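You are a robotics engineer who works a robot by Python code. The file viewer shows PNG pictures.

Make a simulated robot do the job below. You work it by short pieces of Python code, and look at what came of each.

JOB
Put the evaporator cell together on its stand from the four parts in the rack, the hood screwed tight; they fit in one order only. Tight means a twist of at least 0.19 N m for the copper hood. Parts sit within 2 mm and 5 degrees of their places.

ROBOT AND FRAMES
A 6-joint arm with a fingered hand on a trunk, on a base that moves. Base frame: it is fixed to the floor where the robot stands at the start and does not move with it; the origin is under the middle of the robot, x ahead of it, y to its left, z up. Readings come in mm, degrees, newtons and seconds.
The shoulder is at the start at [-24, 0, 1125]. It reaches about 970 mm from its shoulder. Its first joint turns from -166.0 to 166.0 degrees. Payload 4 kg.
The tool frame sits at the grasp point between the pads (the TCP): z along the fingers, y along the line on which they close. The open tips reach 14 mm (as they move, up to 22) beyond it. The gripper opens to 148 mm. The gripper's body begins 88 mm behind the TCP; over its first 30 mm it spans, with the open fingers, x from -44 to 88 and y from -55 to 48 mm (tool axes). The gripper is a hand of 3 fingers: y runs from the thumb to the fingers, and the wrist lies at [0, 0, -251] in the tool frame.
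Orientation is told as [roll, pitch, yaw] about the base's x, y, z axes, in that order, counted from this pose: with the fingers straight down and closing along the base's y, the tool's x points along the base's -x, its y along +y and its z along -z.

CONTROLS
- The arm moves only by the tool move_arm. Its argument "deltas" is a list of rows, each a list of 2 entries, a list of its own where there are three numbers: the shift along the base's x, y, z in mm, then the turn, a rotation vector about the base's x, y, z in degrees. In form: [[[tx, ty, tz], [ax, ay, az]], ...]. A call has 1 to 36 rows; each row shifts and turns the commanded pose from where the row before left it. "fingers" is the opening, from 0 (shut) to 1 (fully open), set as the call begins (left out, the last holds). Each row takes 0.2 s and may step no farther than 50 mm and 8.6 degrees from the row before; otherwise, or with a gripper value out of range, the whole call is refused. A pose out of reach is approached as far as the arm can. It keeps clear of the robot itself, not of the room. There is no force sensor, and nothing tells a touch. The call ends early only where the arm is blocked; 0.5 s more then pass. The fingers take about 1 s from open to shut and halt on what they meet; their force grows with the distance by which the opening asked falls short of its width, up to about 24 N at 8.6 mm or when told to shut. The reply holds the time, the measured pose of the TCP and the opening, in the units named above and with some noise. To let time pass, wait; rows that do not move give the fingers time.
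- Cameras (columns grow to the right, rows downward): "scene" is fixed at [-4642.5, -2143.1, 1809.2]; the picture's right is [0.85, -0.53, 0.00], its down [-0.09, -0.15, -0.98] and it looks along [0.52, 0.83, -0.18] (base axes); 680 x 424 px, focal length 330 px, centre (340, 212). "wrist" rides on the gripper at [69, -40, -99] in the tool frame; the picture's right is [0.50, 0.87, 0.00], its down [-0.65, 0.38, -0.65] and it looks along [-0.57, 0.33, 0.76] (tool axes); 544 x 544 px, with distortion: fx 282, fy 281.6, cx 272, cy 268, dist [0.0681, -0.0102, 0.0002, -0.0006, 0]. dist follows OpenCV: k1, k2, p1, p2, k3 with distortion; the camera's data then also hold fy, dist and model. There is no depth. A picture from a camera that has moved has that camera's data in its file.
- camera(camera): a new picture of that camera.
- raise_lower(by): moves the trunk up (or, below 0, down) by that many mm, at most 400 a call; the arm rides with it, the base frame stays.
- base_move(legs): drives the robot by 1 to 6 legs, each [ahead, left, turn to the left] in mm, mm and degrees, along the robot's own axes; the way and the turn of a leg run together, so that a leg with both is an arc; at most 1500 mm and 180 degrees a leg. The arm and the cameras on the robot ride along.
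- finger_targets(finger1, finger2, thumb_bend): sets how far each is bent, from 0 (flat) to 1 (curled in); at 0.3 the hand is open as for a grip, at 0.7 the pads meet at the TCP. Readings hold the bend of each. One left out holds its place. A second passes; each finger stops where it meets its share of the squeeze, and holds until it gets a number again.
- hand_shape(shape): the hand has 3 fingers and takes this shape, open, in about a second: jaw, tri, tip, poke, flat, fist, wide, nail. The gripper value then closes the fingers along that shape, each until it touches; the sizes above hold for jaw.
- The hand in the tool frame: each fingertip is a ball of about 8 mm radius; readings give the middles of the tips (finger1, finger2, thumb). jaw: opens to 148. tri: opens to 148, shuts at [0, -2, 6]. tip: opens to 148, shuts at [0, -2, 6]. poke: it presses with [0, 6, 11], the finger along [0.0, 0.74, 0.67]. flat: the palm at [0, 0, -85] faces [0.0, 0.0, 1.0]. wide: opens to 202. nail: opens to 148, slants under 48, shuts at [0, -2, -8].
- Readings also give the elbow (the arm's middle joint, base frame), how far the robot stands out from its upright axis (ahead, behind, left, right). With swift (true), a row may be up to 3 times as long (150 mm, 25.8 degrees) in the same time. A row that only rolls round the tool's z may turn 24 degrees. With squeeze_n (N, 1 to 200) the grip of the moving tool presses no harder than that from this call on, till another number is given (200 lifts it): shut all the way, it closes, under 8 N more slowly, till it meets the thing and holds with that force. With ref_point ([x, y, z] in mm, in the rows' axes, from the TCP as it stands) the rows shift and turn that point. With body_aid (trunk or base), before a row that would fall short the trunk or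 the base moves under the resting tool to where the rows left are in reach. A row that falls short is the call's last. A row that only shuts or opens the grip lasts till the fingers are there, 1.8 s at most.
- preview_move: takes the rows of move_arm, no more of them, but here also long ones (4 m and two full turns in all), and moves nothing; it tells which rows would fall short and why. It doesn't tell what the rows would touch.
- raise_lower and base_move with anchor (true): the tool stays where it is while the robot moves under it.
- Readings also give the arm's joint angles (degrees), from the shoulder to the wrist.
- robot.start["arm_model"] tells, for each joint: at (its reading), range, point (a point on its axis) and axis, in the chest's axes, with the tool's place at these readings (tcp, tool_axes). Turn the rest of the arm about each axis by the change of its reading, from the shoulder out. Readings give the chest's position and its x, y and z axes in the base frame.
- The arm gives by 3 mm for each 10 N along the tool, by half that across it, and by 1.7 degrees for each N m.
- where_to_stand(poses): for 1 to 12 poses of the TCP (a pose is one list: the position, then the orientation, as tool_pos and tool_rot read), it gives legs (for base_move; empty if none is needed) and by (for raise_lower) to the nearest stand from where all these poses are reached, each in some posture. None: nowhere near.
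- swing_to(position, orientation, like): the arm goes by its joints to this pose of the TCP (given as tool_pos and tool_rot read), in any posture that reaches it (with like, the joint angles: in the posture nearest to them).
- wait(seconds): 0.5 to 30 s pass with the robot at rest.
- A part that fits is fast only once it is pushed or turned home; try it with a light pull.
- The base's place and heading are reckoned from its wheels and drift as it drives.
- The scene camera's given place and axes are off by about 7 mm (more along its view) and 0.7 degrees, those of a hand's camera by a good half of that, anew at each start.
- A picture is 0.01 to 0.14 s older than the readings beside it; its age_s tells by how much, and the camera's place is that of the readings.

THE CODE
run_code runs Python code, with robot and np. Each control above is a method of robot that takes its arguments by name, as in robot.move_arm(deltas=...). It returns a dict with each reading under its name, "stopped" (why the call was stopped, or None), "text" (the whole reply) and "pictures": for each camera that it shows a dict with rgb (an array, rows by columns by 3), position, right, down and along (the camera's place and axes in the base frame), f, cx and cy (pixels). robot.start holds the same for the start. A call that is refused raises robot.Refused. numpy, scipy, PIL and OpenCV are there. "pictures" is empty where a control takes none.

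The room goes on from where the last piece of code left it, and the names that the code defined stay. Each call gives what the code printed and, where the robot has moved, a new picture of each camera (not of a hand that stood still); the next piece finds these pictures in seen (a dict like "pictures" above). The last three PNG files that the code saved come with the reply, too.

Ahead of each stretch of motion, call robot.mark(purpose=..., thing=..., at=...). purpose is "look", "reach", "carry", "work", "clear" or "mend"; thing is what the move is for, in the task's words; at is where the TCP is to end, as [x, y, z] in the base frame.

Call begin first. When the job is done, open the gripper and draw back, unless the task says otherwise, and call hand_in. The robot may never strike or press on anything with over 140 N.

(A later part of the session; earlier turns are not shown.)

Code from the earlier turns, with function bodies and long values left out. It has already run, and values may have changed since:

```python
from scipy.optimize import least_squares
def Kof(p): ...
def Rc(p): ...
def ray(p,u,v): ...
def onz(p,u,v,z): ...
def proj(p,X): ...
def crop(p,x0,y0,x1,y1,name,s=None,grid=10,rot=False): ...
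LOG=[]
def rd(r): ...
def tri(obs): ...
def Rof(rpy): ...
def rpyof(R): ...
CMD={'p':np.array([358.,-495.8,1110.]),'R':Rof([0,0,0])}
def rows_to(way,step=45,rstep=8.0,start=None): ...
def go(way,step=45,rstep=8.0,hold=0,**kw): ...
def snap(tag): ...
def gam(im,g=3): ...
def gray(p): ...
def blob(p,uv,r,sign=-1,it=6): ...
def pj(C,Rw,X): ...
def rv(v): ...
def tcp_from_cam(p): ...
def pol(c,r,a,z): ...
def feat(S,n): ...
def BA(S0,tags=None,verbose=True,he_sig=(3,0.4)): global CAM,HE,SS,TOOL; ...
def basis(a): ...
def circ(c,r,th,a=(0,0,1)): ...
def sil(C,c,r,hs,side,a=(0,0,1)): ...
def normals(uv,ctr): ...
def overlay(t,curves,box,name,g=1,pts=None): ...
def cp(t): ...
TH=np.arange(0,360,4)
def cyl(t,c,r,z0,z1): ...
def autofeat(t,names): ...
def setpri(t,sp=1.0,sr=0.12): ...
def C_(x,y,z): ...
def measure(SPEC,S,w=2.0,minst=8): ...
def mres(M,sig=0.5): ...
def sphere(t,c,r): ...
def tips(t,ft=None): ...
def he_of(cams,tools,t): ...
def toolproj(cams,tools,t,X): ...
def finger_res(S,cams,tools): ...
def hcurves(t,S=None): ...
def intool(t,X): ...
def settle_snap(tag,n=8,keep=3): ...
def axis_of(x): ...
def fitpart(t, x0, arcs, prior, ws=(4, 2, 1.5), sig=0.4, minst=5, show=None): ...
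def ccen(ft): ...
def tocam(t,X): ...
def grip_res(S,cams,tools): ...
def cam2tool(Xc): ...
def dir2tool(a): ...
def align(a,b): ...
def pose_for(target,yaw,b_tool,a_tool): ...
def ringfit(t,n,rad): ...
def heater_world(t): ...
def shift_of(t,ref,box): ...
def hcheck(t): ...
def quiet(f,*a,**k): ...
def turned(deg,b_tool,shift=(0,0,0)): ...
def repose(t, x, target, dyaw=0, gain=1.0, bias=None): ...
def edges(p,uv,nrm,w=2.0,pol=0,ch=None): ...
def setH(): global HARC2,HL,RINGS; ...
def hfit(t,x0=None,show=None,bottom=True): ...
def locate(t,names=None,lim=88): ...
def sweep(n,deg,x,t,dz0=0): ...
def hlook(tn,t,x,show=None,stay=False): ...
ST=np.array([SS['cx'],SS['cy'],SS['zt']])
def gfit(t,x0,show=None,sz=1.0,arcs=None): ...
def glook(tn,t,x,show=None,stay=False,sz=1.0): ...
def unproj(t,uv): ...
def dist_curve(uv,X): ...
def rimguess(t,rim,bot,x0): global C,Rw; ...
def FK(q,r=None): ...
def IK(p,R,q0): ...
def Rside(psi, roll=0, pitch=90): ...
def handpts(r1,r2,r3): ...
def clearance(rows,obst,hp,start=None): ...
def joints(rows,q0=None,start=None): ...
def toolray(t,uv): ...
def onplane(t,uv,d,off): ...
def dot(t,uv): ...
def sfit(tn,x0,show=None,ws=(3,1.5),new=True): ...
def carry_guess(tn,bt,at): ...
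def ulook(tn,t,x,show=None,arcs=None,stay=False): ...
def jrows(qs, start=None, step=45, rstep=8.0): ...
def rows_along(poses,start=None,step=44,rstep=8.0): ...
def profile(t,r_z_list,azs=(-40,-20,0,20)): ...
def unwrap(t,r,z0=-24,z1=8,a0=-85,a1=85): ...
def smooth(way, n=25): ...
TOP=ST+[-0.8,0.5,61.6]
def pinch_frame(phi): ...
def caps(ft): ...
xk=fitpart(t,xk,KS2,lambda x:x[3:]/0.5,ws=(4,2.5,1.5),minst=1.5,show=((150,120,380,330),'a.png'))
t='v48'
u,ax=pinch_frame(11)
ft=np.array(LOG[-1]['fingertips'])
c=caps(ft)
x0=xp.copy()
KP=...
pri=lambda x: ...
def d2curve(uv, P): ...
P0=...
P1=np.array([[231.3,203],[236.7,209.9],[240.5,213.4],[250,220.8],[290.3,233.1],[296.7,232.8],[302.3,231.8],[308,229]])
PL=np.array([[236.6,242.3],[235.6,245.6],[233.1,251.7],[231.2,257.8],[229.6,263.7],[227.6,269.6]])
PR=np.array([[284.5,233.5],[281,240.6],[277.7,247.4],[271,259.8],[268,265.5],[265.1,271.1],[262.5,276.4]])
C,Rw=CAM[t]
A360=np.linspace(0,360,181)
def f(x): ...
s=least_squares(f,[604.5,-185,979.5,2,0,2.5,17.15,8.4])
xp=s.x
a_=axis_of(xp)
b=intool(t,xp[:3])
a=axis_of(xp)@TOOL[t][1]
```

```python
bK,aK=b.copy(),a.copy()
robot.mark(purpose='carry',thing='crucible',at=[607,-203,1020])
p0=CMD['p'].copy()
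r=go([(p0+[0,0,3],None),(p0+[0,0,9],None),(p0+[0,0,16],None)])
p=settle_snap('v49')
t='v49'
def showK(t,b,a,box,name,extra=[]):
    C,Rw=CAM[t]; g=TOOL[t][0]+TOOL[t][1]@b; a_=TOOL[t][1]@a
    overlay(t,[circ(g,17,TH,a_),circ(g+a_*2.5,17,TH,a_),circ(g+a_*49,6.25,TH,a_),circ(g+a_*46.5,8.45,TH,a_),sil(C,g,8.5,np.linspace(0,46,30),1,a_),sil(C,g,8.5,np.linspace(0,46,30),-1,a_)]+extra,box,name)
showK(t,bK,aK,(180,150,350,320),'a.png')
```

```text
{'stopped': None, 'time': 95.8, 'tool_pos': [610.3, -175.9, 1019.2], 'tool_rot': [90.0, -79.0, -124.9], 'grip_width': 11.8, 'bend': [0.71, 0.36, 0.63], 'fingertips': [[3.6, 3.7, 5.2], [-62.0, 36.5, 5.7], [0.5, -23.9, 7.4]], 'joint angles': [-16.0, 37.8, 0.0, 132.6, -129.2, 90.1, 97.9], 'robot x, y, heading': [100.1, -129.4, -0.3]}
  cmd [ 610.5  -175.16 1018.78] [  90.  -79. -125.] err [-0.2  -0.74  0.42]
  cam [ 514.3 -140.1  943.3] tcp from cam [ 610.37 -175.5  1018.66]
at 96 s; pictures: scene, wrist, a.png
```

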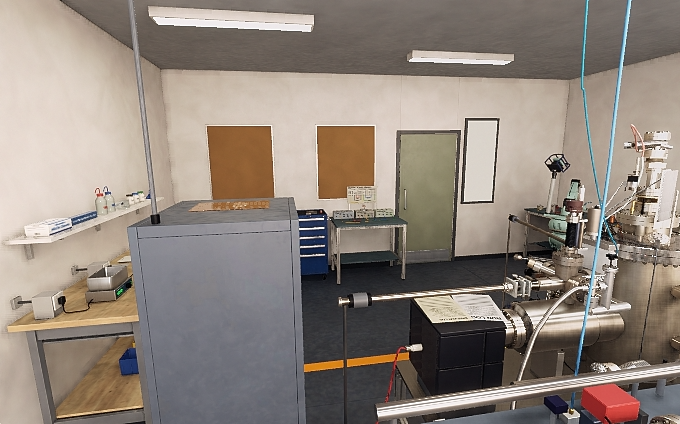

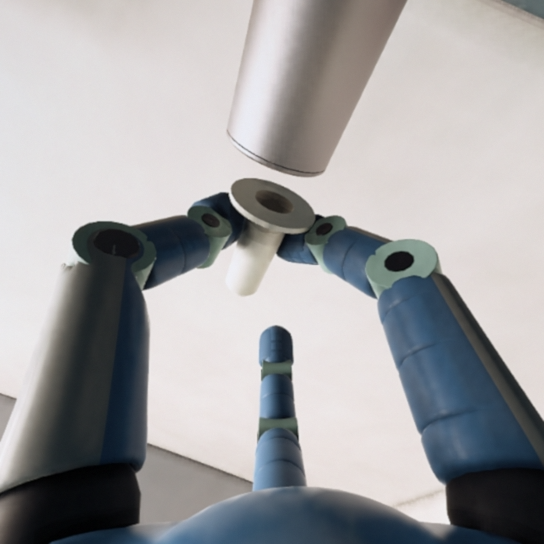

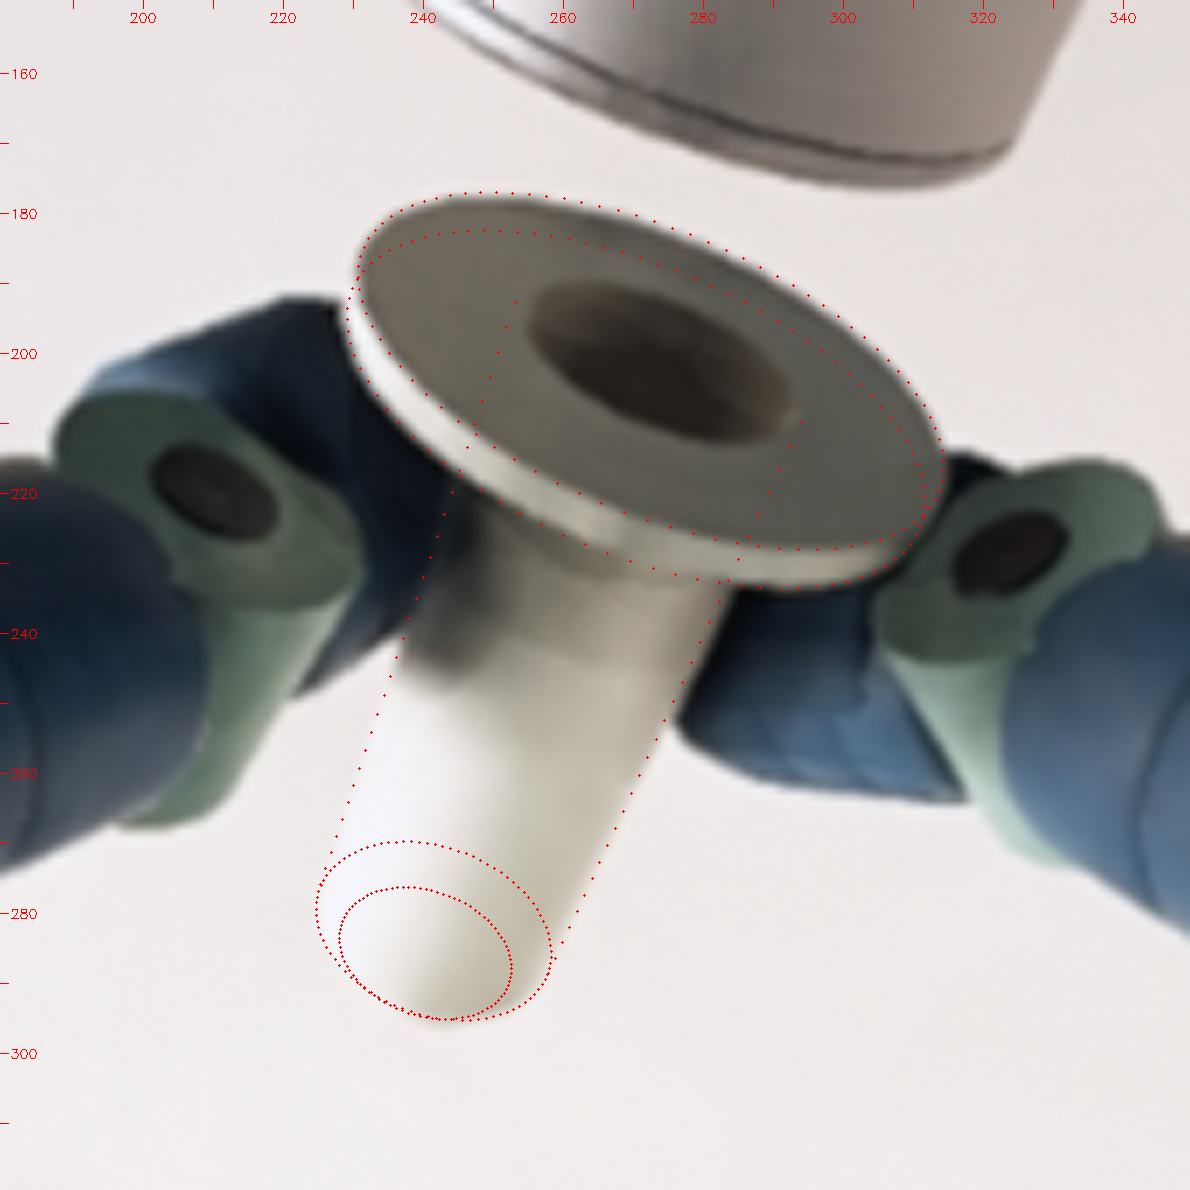

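```python
KH=[(0,17.0,100,255,1),(0,17.0,-70,45,1),(2.5,17.0,-75,-25,-1),(2.5,17.0,28,55,-1),('sil',8.5,28,42,1,0),('sil',8.5,12,42,-1,0)]
x0=carry_guess(t,bK,aK)
xq=fitpart(t,x0,KH,lambda x:np.r_[(x[:3]-x0[:3])/5],ws=(2,1.5),minst=2,show=((180,150,350,320),'a.png'))
b2=intool(t,xq[:3]); a2=axis_of(xq)@TOOL[t][1]; print(b2,a2)
print(TOP)
```

```text
v49 fit [ 607.21 -184.55  997.57   -0.32   -0.1 ] sd [0.35 0.16 0.2  0.18 0.16] res [(19, -0.02, 0.13), (12, -0.11, 0.07), (6, 0.29, 0.19), (5, 0.04, 0.18), (7, 0.08, 0.2), (8, -0.14, 0.74)]
[ 19.24 -13.05   2.54] [-0.98  0.19 -0.  ]
[ 603.56 -189.31  980.76]
at 96 s; pictures: a.png
```

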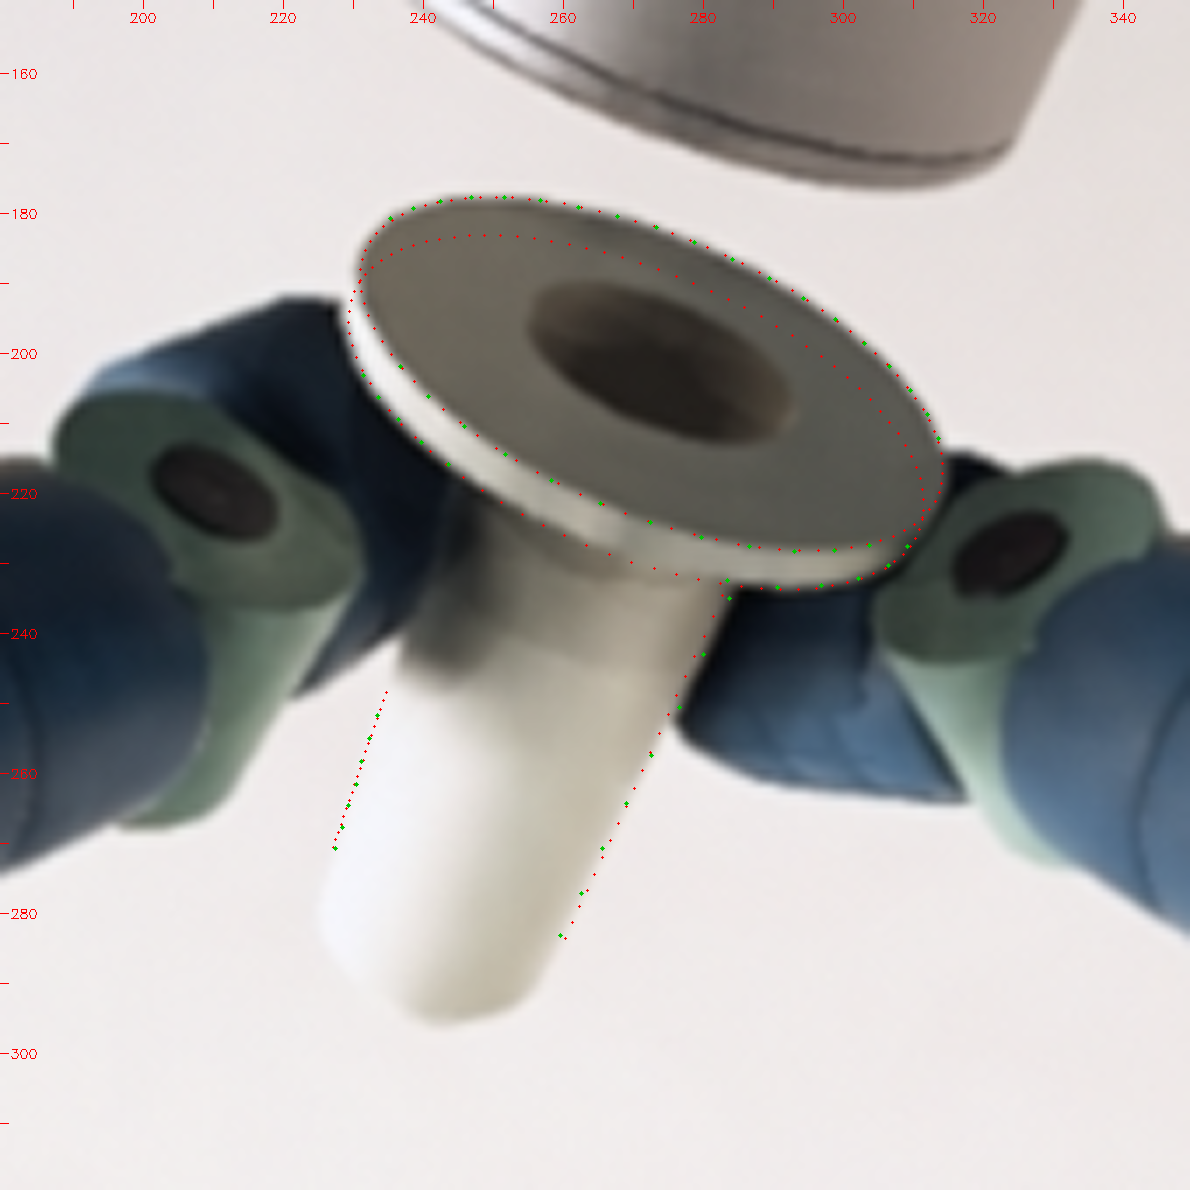

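```python
bK,aK=b2.copy(),a2.copy()
Rf=Rside(-35,-169); print('axis after',Rf@aK)
pf=TOP+[0,0,49+9]-Rf@bK; print(pf)
uf=Rf@u
p0=CMD['p'].copy()
W=[(p0,(-35,11,90)),(p0*0.7+pf*0.3+[0,0,22],(-35,-45,90)),(p0*0.3+pf*0.7+[0,0,46],(-35,-110,90)),(pf+uf*3+[0,0,53],(-35,-140,90)),(pf+uf*4+[0,0,50],(-35,-160,90)),(pf+uf*4+[0,0,40],(-35,-169,90))]
rows,pe,Re=rows_along(smooth(W),rstep=8.45)
r2,pe,Re=rows_to([(pf+uf*2+[0,0,14],None),(pf,None)],start={'p':pe,'R':Re})
rows=rows+r2
hp=handpts(5,72,24)
kp=np.array([[*(bK+aK*h),r_] for h,r_ in[(1,17.2),(20,8.5),(30,8.5),(41,8.5)]])
OB=[(TOP[0],TOP[1],17.8,850,981),(ST[0],ST[1],20.5,850,914),(ST[0],ST[1],24,850,901)]
print(len(rows)); print(np.c_[clearance(rows,OB,hp),clearance(rows,OB,kp)[:,0]].round(0))
Q=joints(rows); print(Q[::3].round(0),Q[-1])
print(robot.preview_move(deltas=rows)['text'])
```

```text
axis after [-0.    0.01 -1.  ]
[ 596.24 -195.34 1017.38]
26
[[ 17.  63.  71.  64.   4.]
 [ 18.  60.  70.  71.   8.]
 [ 15.  58.  68.  79.  12.]
 [ 12.  57.  67.  88.  17.]
 [  9.  57.  68.  97.  22.]
 [  8.  58.  69. 108.  26.]
 [  8.  61.  72. 111.  32.]
 [ 10.  64.  75. 114.  37.]
 [ 14.  69.  80. 119.  42.]
 [ 19.  75.  86. 125.  48.]
 [ 26.  82.  93. 131.  54.]
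 [ 33.  90. 101. 138.  60.]
 [ 41.  99. 110. 140.  65.]
 [ 49. 104. 114. 143.  71.]
 [ 43.  95. 105. 137.  73.]
 [ 34.  86.  96. 131.  72.]
 [ 24.  77.  88. 126.  72.]
 [ 12.  68.  80. 121.  71.]
 [  2.  63.  75. 118.  69.]
 [ -4.  60.  73. 116.  68.]
 [ -6.  58.  71. 114.  66.]
 [ -3.  57.  70. 113.  62.]
 [  4.  58.  70. 111.  58.]
 [ 10.  56.  67. 106.  48.]
 [  7.  32.  42.  80.  22.]
 [  5.  20.  28.  66.   8.]]
[[ -16.   37.    0.  133. -129.   90.   91.]
 [ -16.   36.    0.  134. -129.   89.   70.]
 [ -15.   34.    0.  134. -130.   89.   50.]
 [ -15.   33.    0.  135. -130.   88.   27.]
 [ -15.   31.    0.  136. -130.   88.    3.]
 [ -14.   30.    0.  137. -131.   87.  -21.]
 [ -14.   28.    0.  138. -131.   87.  -45.]
 [ -13.   28.    0.  138. -132.   87.  -69.]
 [ -13.   35.   -0.  137. -132.   91.  -81.]] [ -13.32   37.45   -0.    135.7  -131.78   91.68  -79.75]
every row is in reach
fingertips at the last pose, as now bent (base frame): [[598.0, -200.0, 1020.0], [588.0, -218.0, 949.0], [615.0, -181.0, 1021.0]]
at 96 s; pictures: scene, wrist
```

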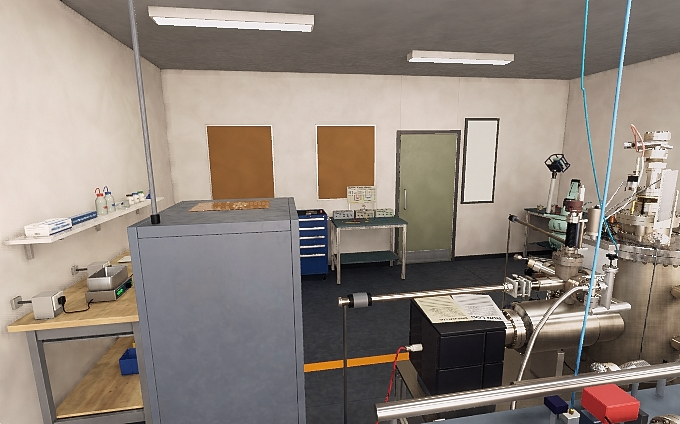

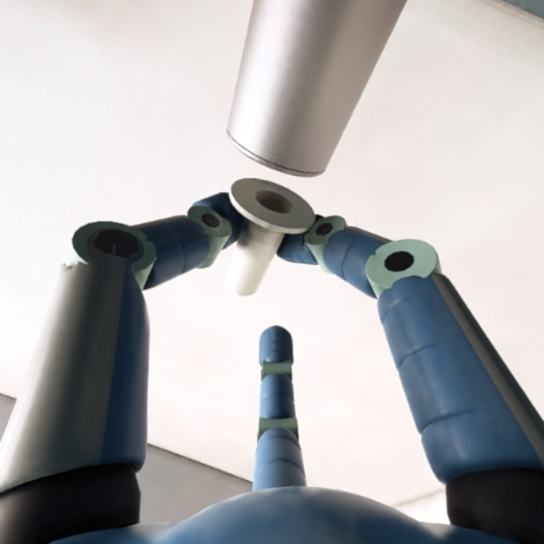

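```python
W=[(p0,(-35,11,90)),(p0*0.8+pf*0.2+[0,0,24],(-35,-35,90)),(p0*0.35+pf*0.65+[0,0,54],(-35,-105,90)),(pf+uf*3+[0,0,68],(-35,-140,90)),(pf+uf*5+[0,0,67],(-35,-160,90)),(pf+uf*6+[0,0,58],(-35,-169,90))]
rows,pe,Re=rows_along(smooth(W),rstep=8.45)
r2,pe,Re=rows_to([(pf+uf*5+[0,0,36],None),(pf+uf*3+[0,0,14],None),(pf+uf*1+[0,0,4],None),(pf,None)],start={'p':pe,'R':Re})
rows=rows+r2
cl=np.c_[clearance(rows,OB,hp)[:,0],clearance(rows,OB,kp)[:,0]]; print(len(rows),cl.round(0).T)
assert cl.min()>3.5
robot.mark(purpose='carry',thing='crucible',at=pf.round(1).tolist())
r=robot.move_arm(deltas=rows); LOG.append(r); CMD['p'],CMD['R']=pe,Re; rd(r)
p=settle_snap('v50'); t='v50'
showK(t,bK,aK,(160,150,380,370),'a.png',[circ(TOP,17.6,TH),circ(TOP,9.3,TH)])
```

```text
27 [[18. 19. 15. 12. 11. 12. 14. 18. 24. 32. 40. 49. 56. 47. 37. 26. 17. 10.  8.  7. 12. 18. 20. 10.  8.  6.  5.]
 [ 5. 11. 17. 23. 29. 35. 41. 48. 55. 61. 68. 75. 81. 82. 82. 82. 82. 83. 83. 80. 78. 71. 66. 44. 22. 12.  8.]]
{'stopped': None, 'time': 101.5, 'tool_pos': [597.9, -196.3, 1017.3], 'tool_rot': [-90.6, 78.9, 54.6], 'grip_width': 11.7, 'bend': [0.71, 0.36, 0.63], 'fingertips': [[3.6, 3.7, 5.2], [-62.0, 36.5, 5.7], [0.5, -23.9, 7.4]], 'joint angles': [-13.2, 37.7, 0.0, 135.8, -132.0, 92.0, -79.3], 'robot x, y, heading': [100.1, -129.4, -0.3]}
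  cam [ 529.6 -119.3 1091.7] tcp from cam [ 595.73 -197.46 1016.34]
at 102 s; pictures: scene, wrist, a.png
```

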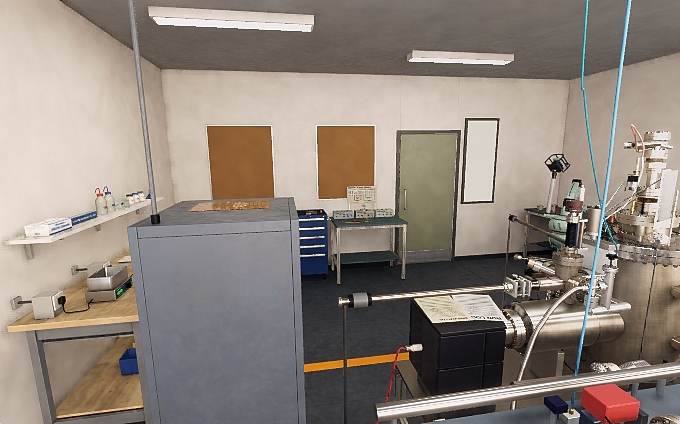

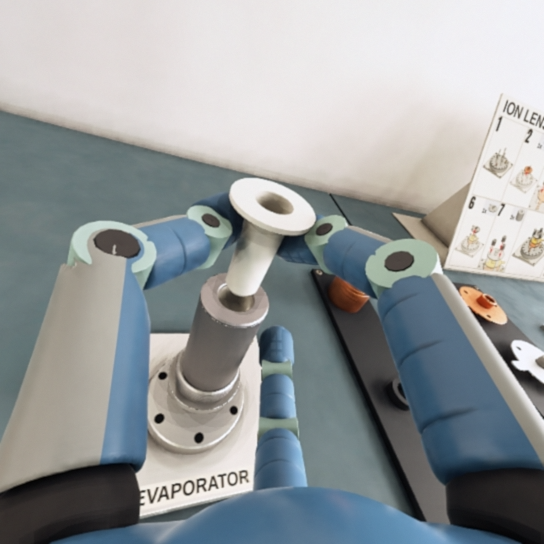

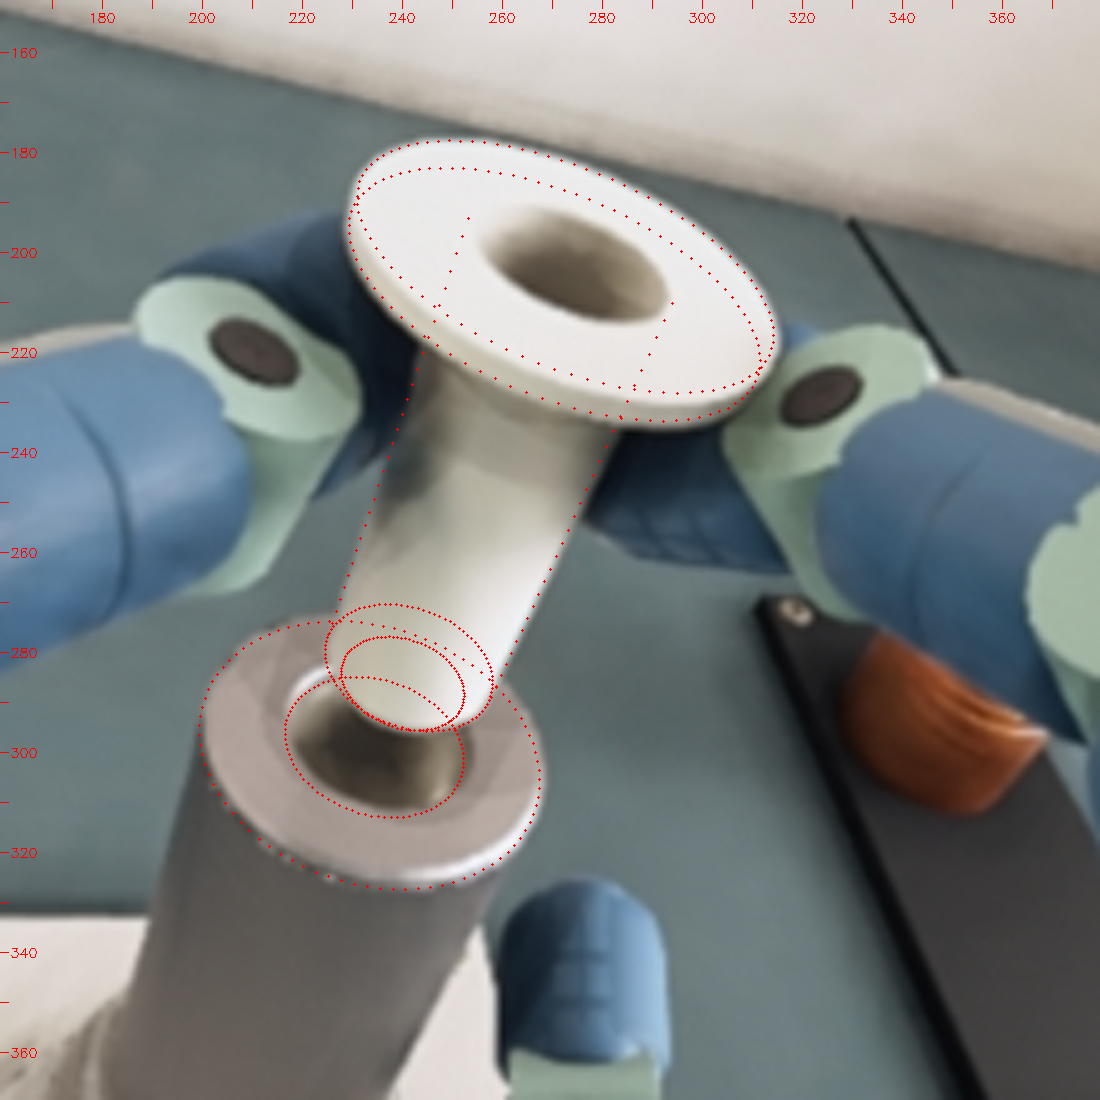

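```python
locate(t)
STOP=[(-1.7,17.7,-80,80,0),(-0.6,17.6,200,275,0),(-0.6,17.6,85,110,0),(0,9.3,-85,85,1),('sil',17.7,-50,-6,1,0),('sil',17.7,-55,-6,-1,0)]
x0=np.r_[TOP,0,0]
xs=fitpart(t,x0,STOP,lambda x:np.r_[(x[2]-TOP[2])/1.0,x[3:]/1.0],ws=(3,2,1.5),minst=3,show=((170,250,290,420),'a.png'))
KU=[(0,17.0,100,255,-1),(0,17.0,-70,45,-1),(-2.5,17.0,-55,-28,-1),(-2.5,17.0,25,75,-1),('sil',8.5,-42,-26,1,0),('sil',8.5,-42,-14,-1,0),('sil',8.5,-26,-14,1,0)]
x0=carry_guess(t,bK,-aK)
xq=fitpart(t,x0,KU,lambda x:np.r_[(x[:3]-x0[:3])/2],ws=(2,1.5),minst=3,show=((180,150,350,320),'b.png'))
print(x0, intool(t,xq[:3]),axis_of(xq)@TOOL[t][1])
print('tip',xq[:3]-49*axis_of(xq),'hole',xs[:3])
```

```text
v50 used ['h1', 'h2', 'h6x'] rms 0.02 tool-cmd [ 0.06 -0.54 -1.06] rot [ 0.01 -0.12  0.07]
v50 fit [ 603.61 -189.71  980.83   -0.5    -0.02] sd [0.17 0.18 0.3  0.34 0.35] res [(19, 0.51, 0.62), (8, -0.44, 0.49), (5, 0.03, 0.1), (20, -0.53, 0.54), (8, -0.02, 0.41), (8, 0.12, 0.42)]
v50 fit [ 602.37 -188.84 1038.24   -1.04    0.5 ] sd [0.25 0.26 0.18 0.17 0.18] res [(19, -0.01, 0.13), (14, -0.35, 0.34), (5, 0.52, 0.1), (5, 0.45, 0.16), (8, 0.17, 0.18), (8, 0.01, 0.6), (8, -0.35, 0.29)]
[np.float64(603.5726937488121), np.float64(-189.85061957993136), np.float64(1037.7164881488668), np.float64(-0.09037443981274788), np.float64(-0.3494165243777234)] [ 19.73 -13.28   0.98] [ 0.98 -0.19 -0.02]
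tip [ 603.26 -189.27  989.25] hole [ 603.61 -189.71  980.83]
at 102 s; pictures: a.png, b.png
```

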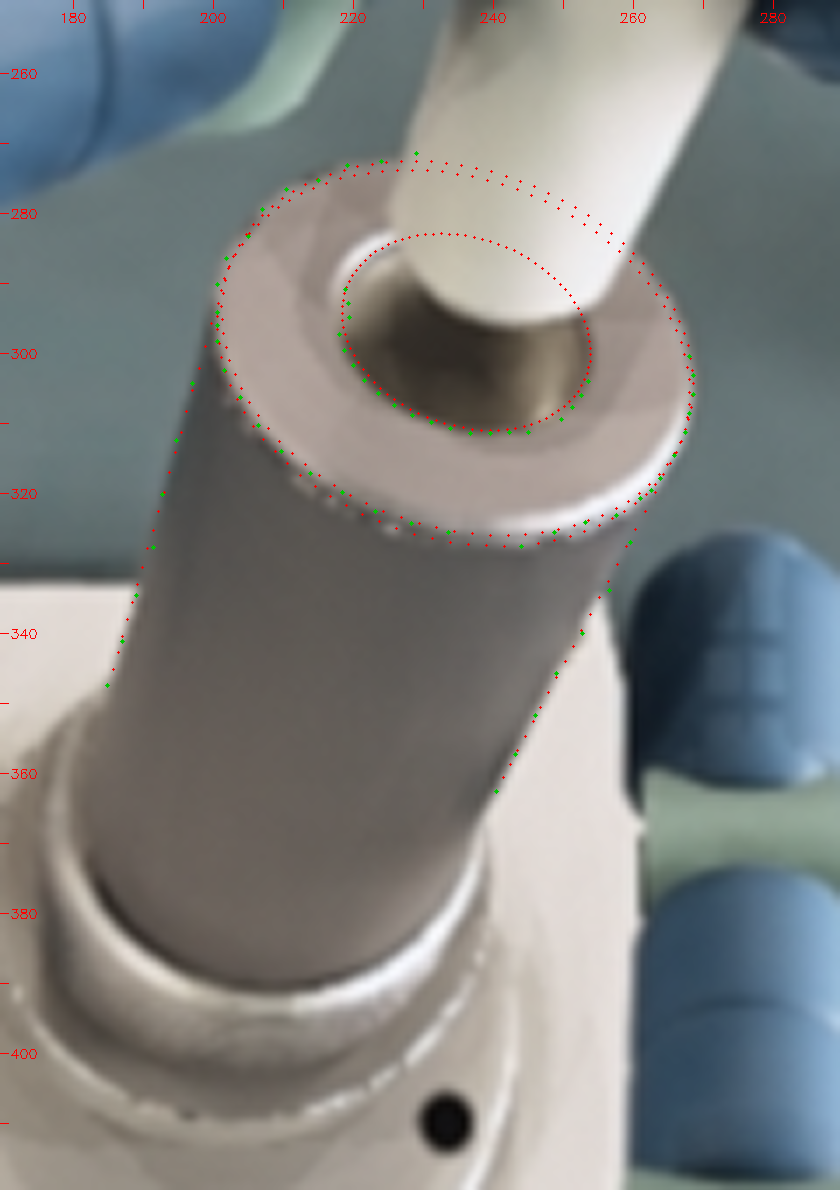

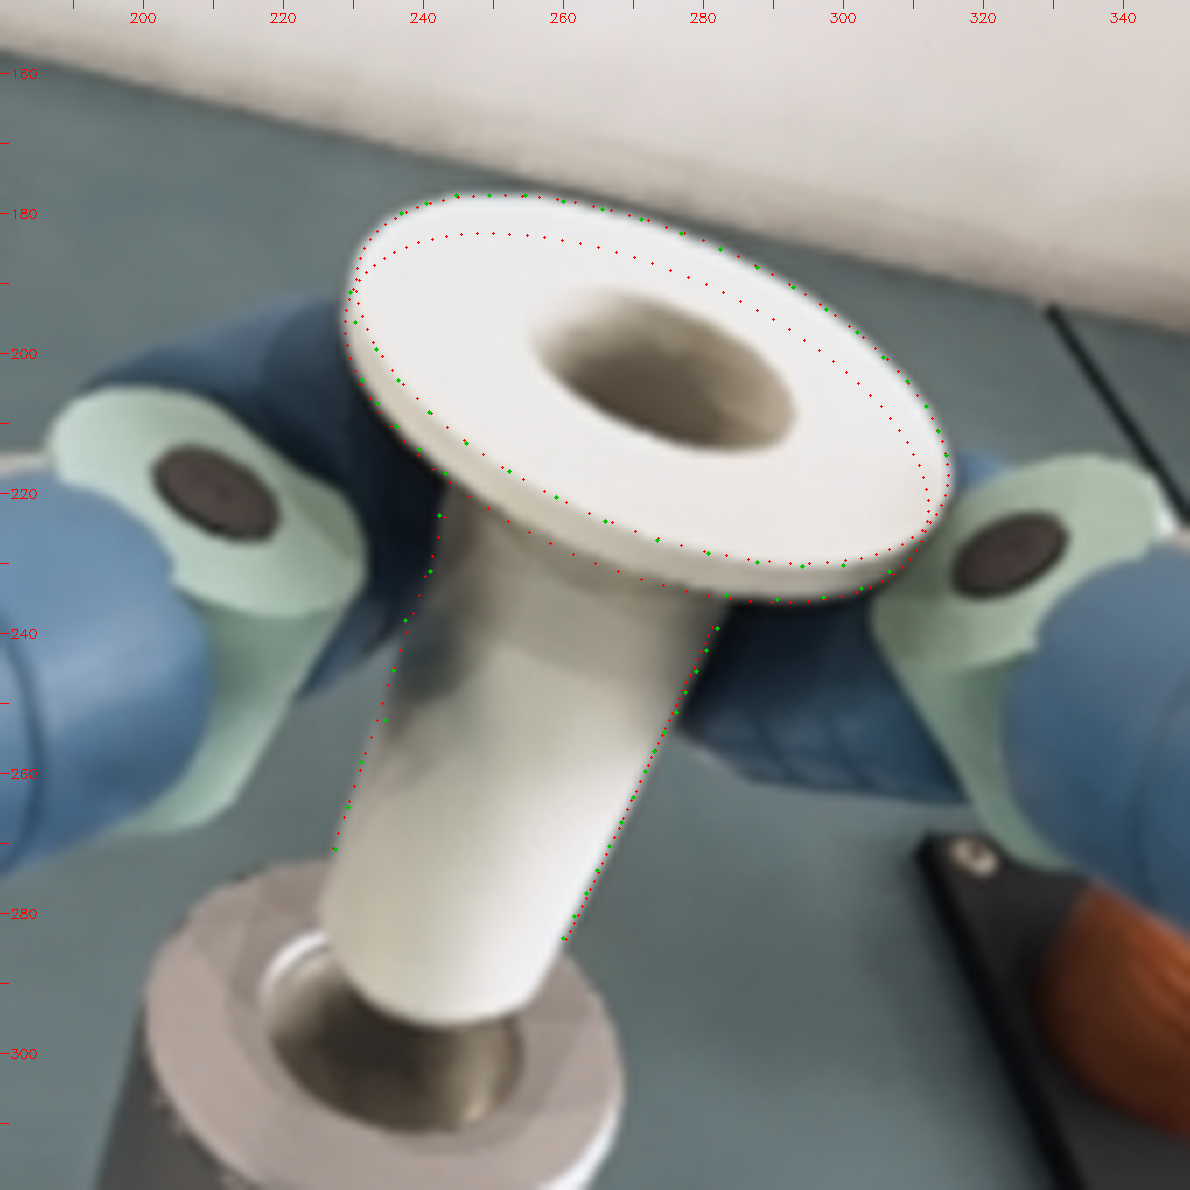

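```python
robot.mark(purpose='carry',thing='crucible',at=(CMD['p']+[0.3,-0.1,-28]).round(1).tolist())
p0=CMD['p'].copy()
r=go([(p0+[0.3,-0.1,-5],None),(p0+[0.3,-0.1,-16],None,4)])
p=settle_snap('v51'); t='v51'; locate(t)
showK(t,bK,aK,(160,150,380,370),'a.png',[circ(xs[:3],17.6,TH),circ(xs[:3],9.3,TH)])
print(carry_guess(t,bK,-aK))
```

```text
{'stopped': None, 'time': 102.6, 'tool_pos': [596.9, -196.8, 1001.8], 'tool_rot': [-90.4, 78.7, 54.7], 'grip_width': 11.7, 'bend': [0.71, 0.36, 0.63], 'fingertips': [[3.6, 3.7, 5.2], [-62.0, 36.5, 5.7], [0.5, -23.9, 7.4]], 'joint angles': [-13.2, 40.6, 0.0, 134.9, -131.9, 93.3, -77.9], 'robot x, y, heading': [100.2, -129.4, -0.3]}
  cmd [ 596.54 -195.44 1001.38] [-90.  79.  55.] err [ 0.36 -1.36  0.42]
  cam [ 527.8 -118.2 1075.1] tcp from cam [ 593.93 -196.36  999.74]
v51 used ['h1', 'h2', 'h6x'] rms 0.03 tool-cmd [-0.74 -0.2  -1.05] rot [ 0.09 -0.16  0.1 ]
[np.float64(603.0495514722838), np.float64(-189.63809829405716), np.float64(1021.7418094918115), np.float64(-0.12676893531732888), np.float64(-0.43378538651458615)]
at 103 s; pictures: scene, wrist, a.png
```

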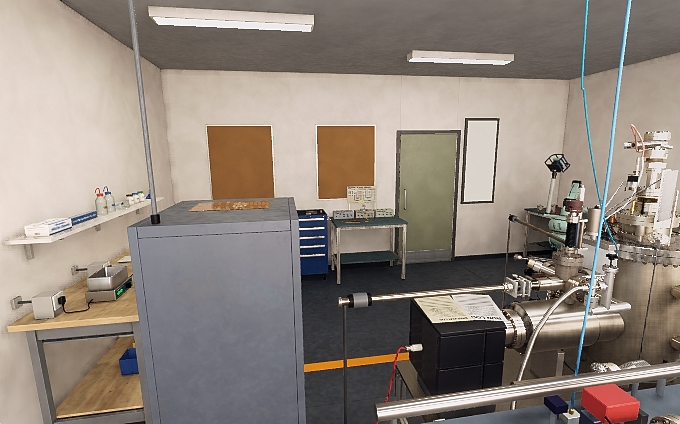

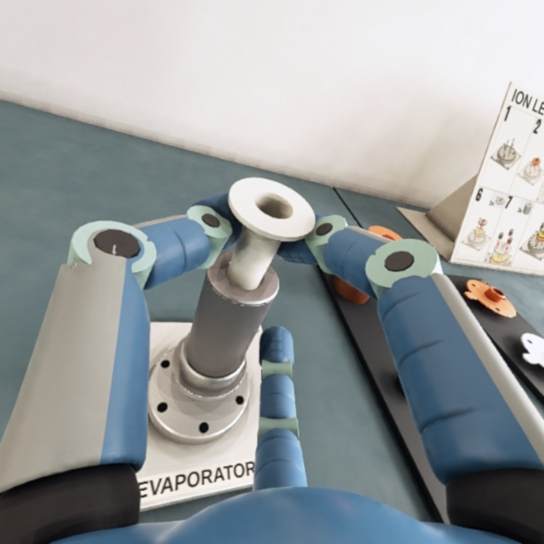

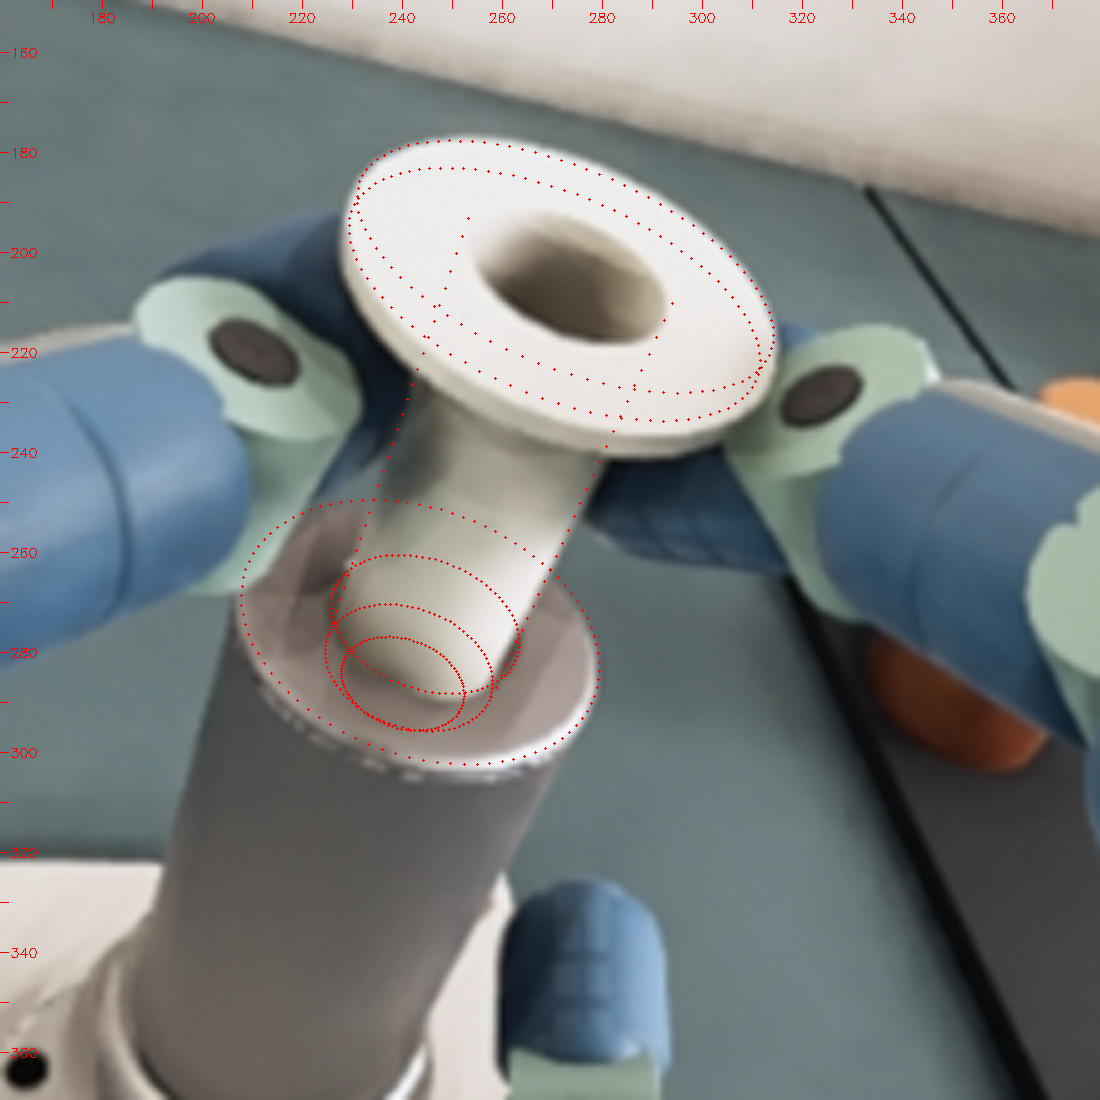

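```python
xs2=fitpart(t,xs+[-.6,.4,0,0,0],[(-1.7,17.7,-80,80,0),(-0.6,17.6,85,120,0),('sil',17.7,-50,-6,1,0),('sil',17.7,-55,-6,-1,0)],lambda x:np.r_[(x[2]-xs[2])/0.3,x[3:]/1.0],ws=(3,2,1.5),minst=3,show=((170,230,300,410),'a.png'))
zt=TOOL[t][1][:,2]
a0=TOOL[t][1]@(-aK)-zt*0.13; a0/=np.linalg.norm(a0); g=np.array(carry_guess(t,bK,-aK)[:3])-zt*2.5
x0=np.r_[g,a0[0]/a0[2]*57.3,a0[1]/a0[2]*57.3]
KU2=[(0,17.15,100,255,-1),(0,17.15,-70,45,-1),(-2.4,17.15,-55,-28,-1),(-2.4,17.15,25,75,-1),('sil',8.5,-40,-16,1,0),('sil',8.5,-40,-14,-1,0),(0,7.3,-80,80,1)]
xq=fitpart(t,x0,KU2,lambda x:np.r_[(x[:3]-x0[:3])/3],ws=(4,2,1.5),minst=3,show=((180,150,350,320),'b.png'))
print(x0, intool(t,xq[:3]),axis_of(xq)@TOOL[t][1])
print('tip',xq[:3]-49*axis_of(xq),'at shield top',xq[:3]-(xq[2]-980.8)/axis_of(xq)[2]*axis_of(xq),'pinch',xq[:3]-17*axis_of(xq),'hole',xs2[:3],'zt',zt)
```

```text
v51 fit [ 603.89 -189.94  980.87    0.65   -0.98] sd [0.15 0.16 0.23 0.35 0.37] res [(19, -0.09, 0.33), (5, 0.03, 0.16), (8, 0.08, 0.4), (8, 0.17, 0.52)]
v51 fit [ 600.74 -187.82 1021.67   -5.17    3.42] sd [0.25 0.25 0.18 0.19 0.19] res [(19, -0.1, 0.07), (14, -0.02, 0.4), (5, 0.59, 0.07), (5, 0.64, 0.26), (8, -0.16, 0.4), (8, -0.02, 0.44), (19, -0.72, 0.22)]
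[ 601.   -188.21 1021.74   -6.24    3.83] [ 19.14 -13.2   -0.39] [ 0.98 -0.19 -0.11]
tip [ 605.14 -190.73  972.96] at shield top [ 604.43 -190.27  980.8 ] pinch [ 602.27 -188.83 1004.77] hole [ 603.89 -189.94  980.87] zt [ 0.82 -0.57  0.  ]
at 103 s; pictures: a.png, b.png
```

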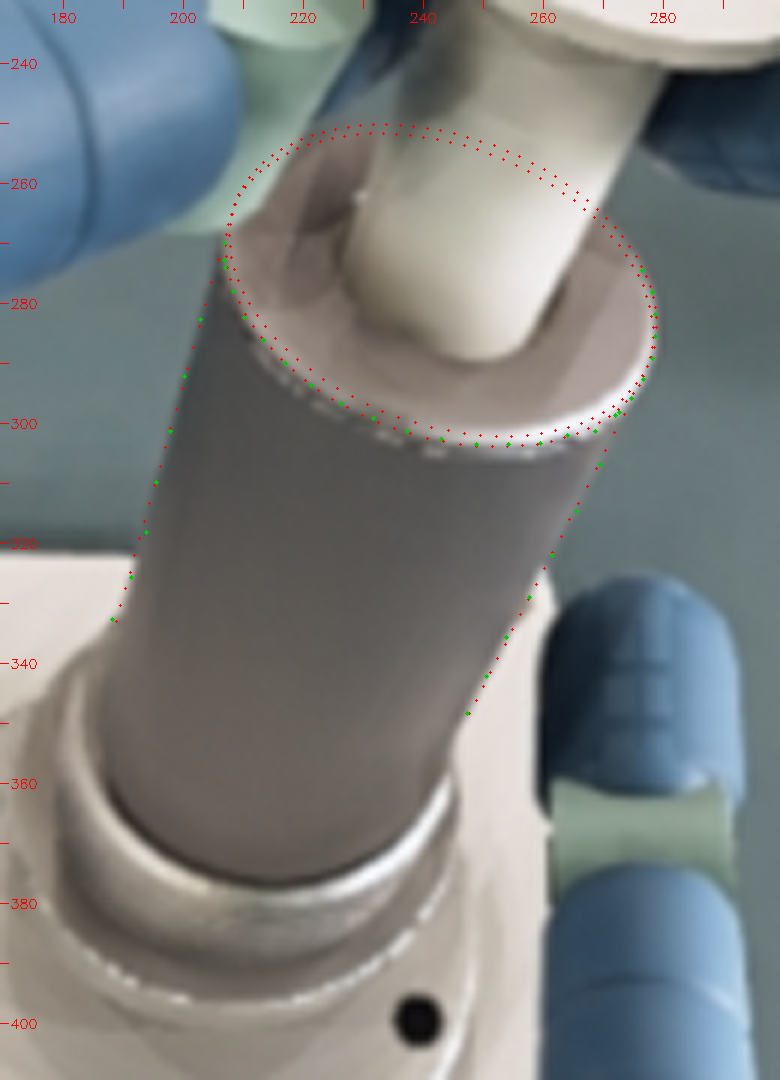

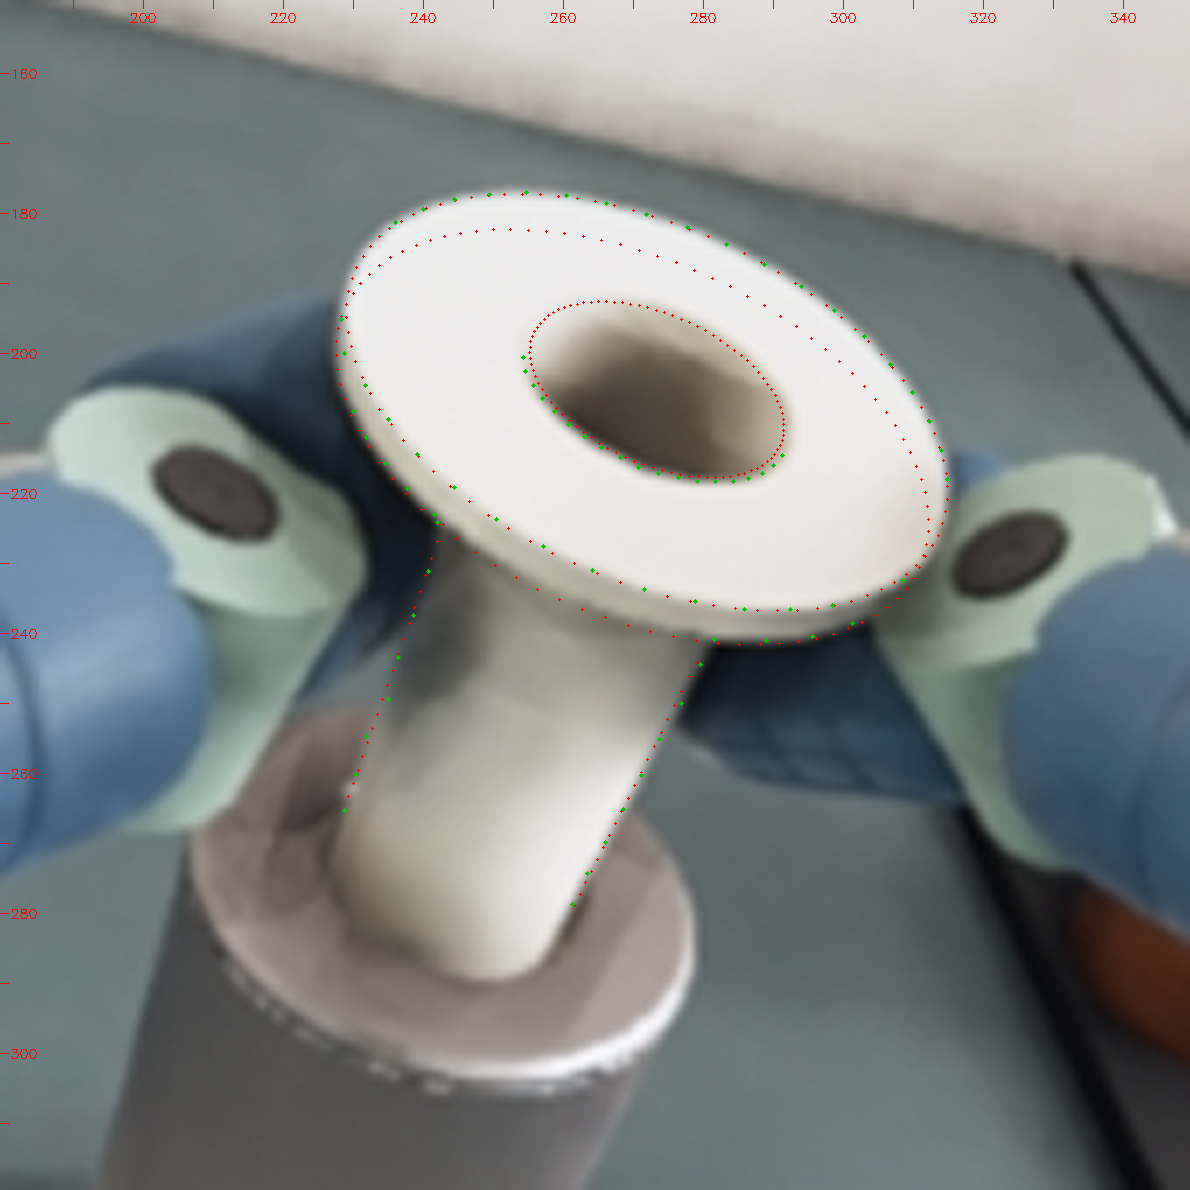

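```python
p0=CMD['p'].copy(); d=np.array([1.9,-1.3,0])
robot.mark(purpose='carry',thing='crucible',at=(p0+d+[0,0,-12]).round(1).tolist())
r=go([(p0+d+[0,0,-1],None),(p0+d+[0,0,-12],None,3)])
p=settle_snap('v52'); t='v52'; locate(t)
x0=np.array(carry_guess(t,bK,-aK))
KU3=[(0,17.15,100,255,-1),(0,17.15,-70,45,-1),(-2.4,17.15,-55,-28,-1),(-2.4,17.15,25,75,-1),('sil',8.5,-28,-16,1,0),('sil',8.5,-28,-14,-1,0),(0,7.5,-80,80,1)]
xq=fitpart(t,x0,KU3,lambda x:np.r_[(x[:3]-x0[:3])/3],ws=(5,3,2,1.5),minst=3,show=((180,150,350,320),'b.png'))
print(x0, intool(t,xq[:3]),axis_of(xq)@TOOL[t][1])
print('tip',xq[:3]-49*axis_of(xq),'at shield top',xq[:3]-(xq[2]-980.8)/axis_of(xq)[2]*axis_of(xq),'pinch',xq[:3]-17*axis_of(xq))
```

```text
{'stopped': None, 'time': 103.9, 'tool_pos': [599.7, -198.7, 988.1], 'tool_rot': [-90.5, 78.7, 54.7], 'grip_width': 11.7, 'bend': [0.71, 0.36, 0.63], 'fingertips': [[3.6, 3.7, 5.2], [-62.0, 36.5, 5.7], [0.5, -23.9, 7.4]], 'joint angles': [-12.8, 42.8, 0.0, 133.7, -132.3, 94.0, -77.1], 'robot x, y, heading': [100.1, -129.4, -0.3]}
  cmd [ 598.44 -196.74  989.38] [-90.  79.  55.] err [ 1.26 -1.96 -1.28]
  cam [ 531.5 -119.4 1063.6] tcp from cam [ 597.63 -197.56  988.24]
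v52 used ['h1', 'h2', 'h6x'] rms 0.01 tool-cmd [-0.06 -0.29 -1.21] rot [ 0.12 -0.11  0.12]
v52 fit [ 603.73 -189.41 1010.32   -1.25    0.23] sd [0.28 0.28 0.2  0.17 0.21] res [(19, -0.06, 0.11), (14, -0.06, 0.36), (5, 0.66, 0.03), (4, 0.77, 0.08), (8, -0.21, 0.25), (8, -0.25, 0.69), (20, -0.38, 0.16)]
[ 605.65 -191.03 1009.57   -0.08   -0.46] [ 19.94 -13.41   0.03] [ 0.98 -0.18 -0.02]
tip [ 604.8  -189.61  961.34] at shield top [ 604.37 -189.53  980.8 ] pinch [ 604.1  -189.48  993.33]
at 104 s; pictures: scene, wrist, b.png
```

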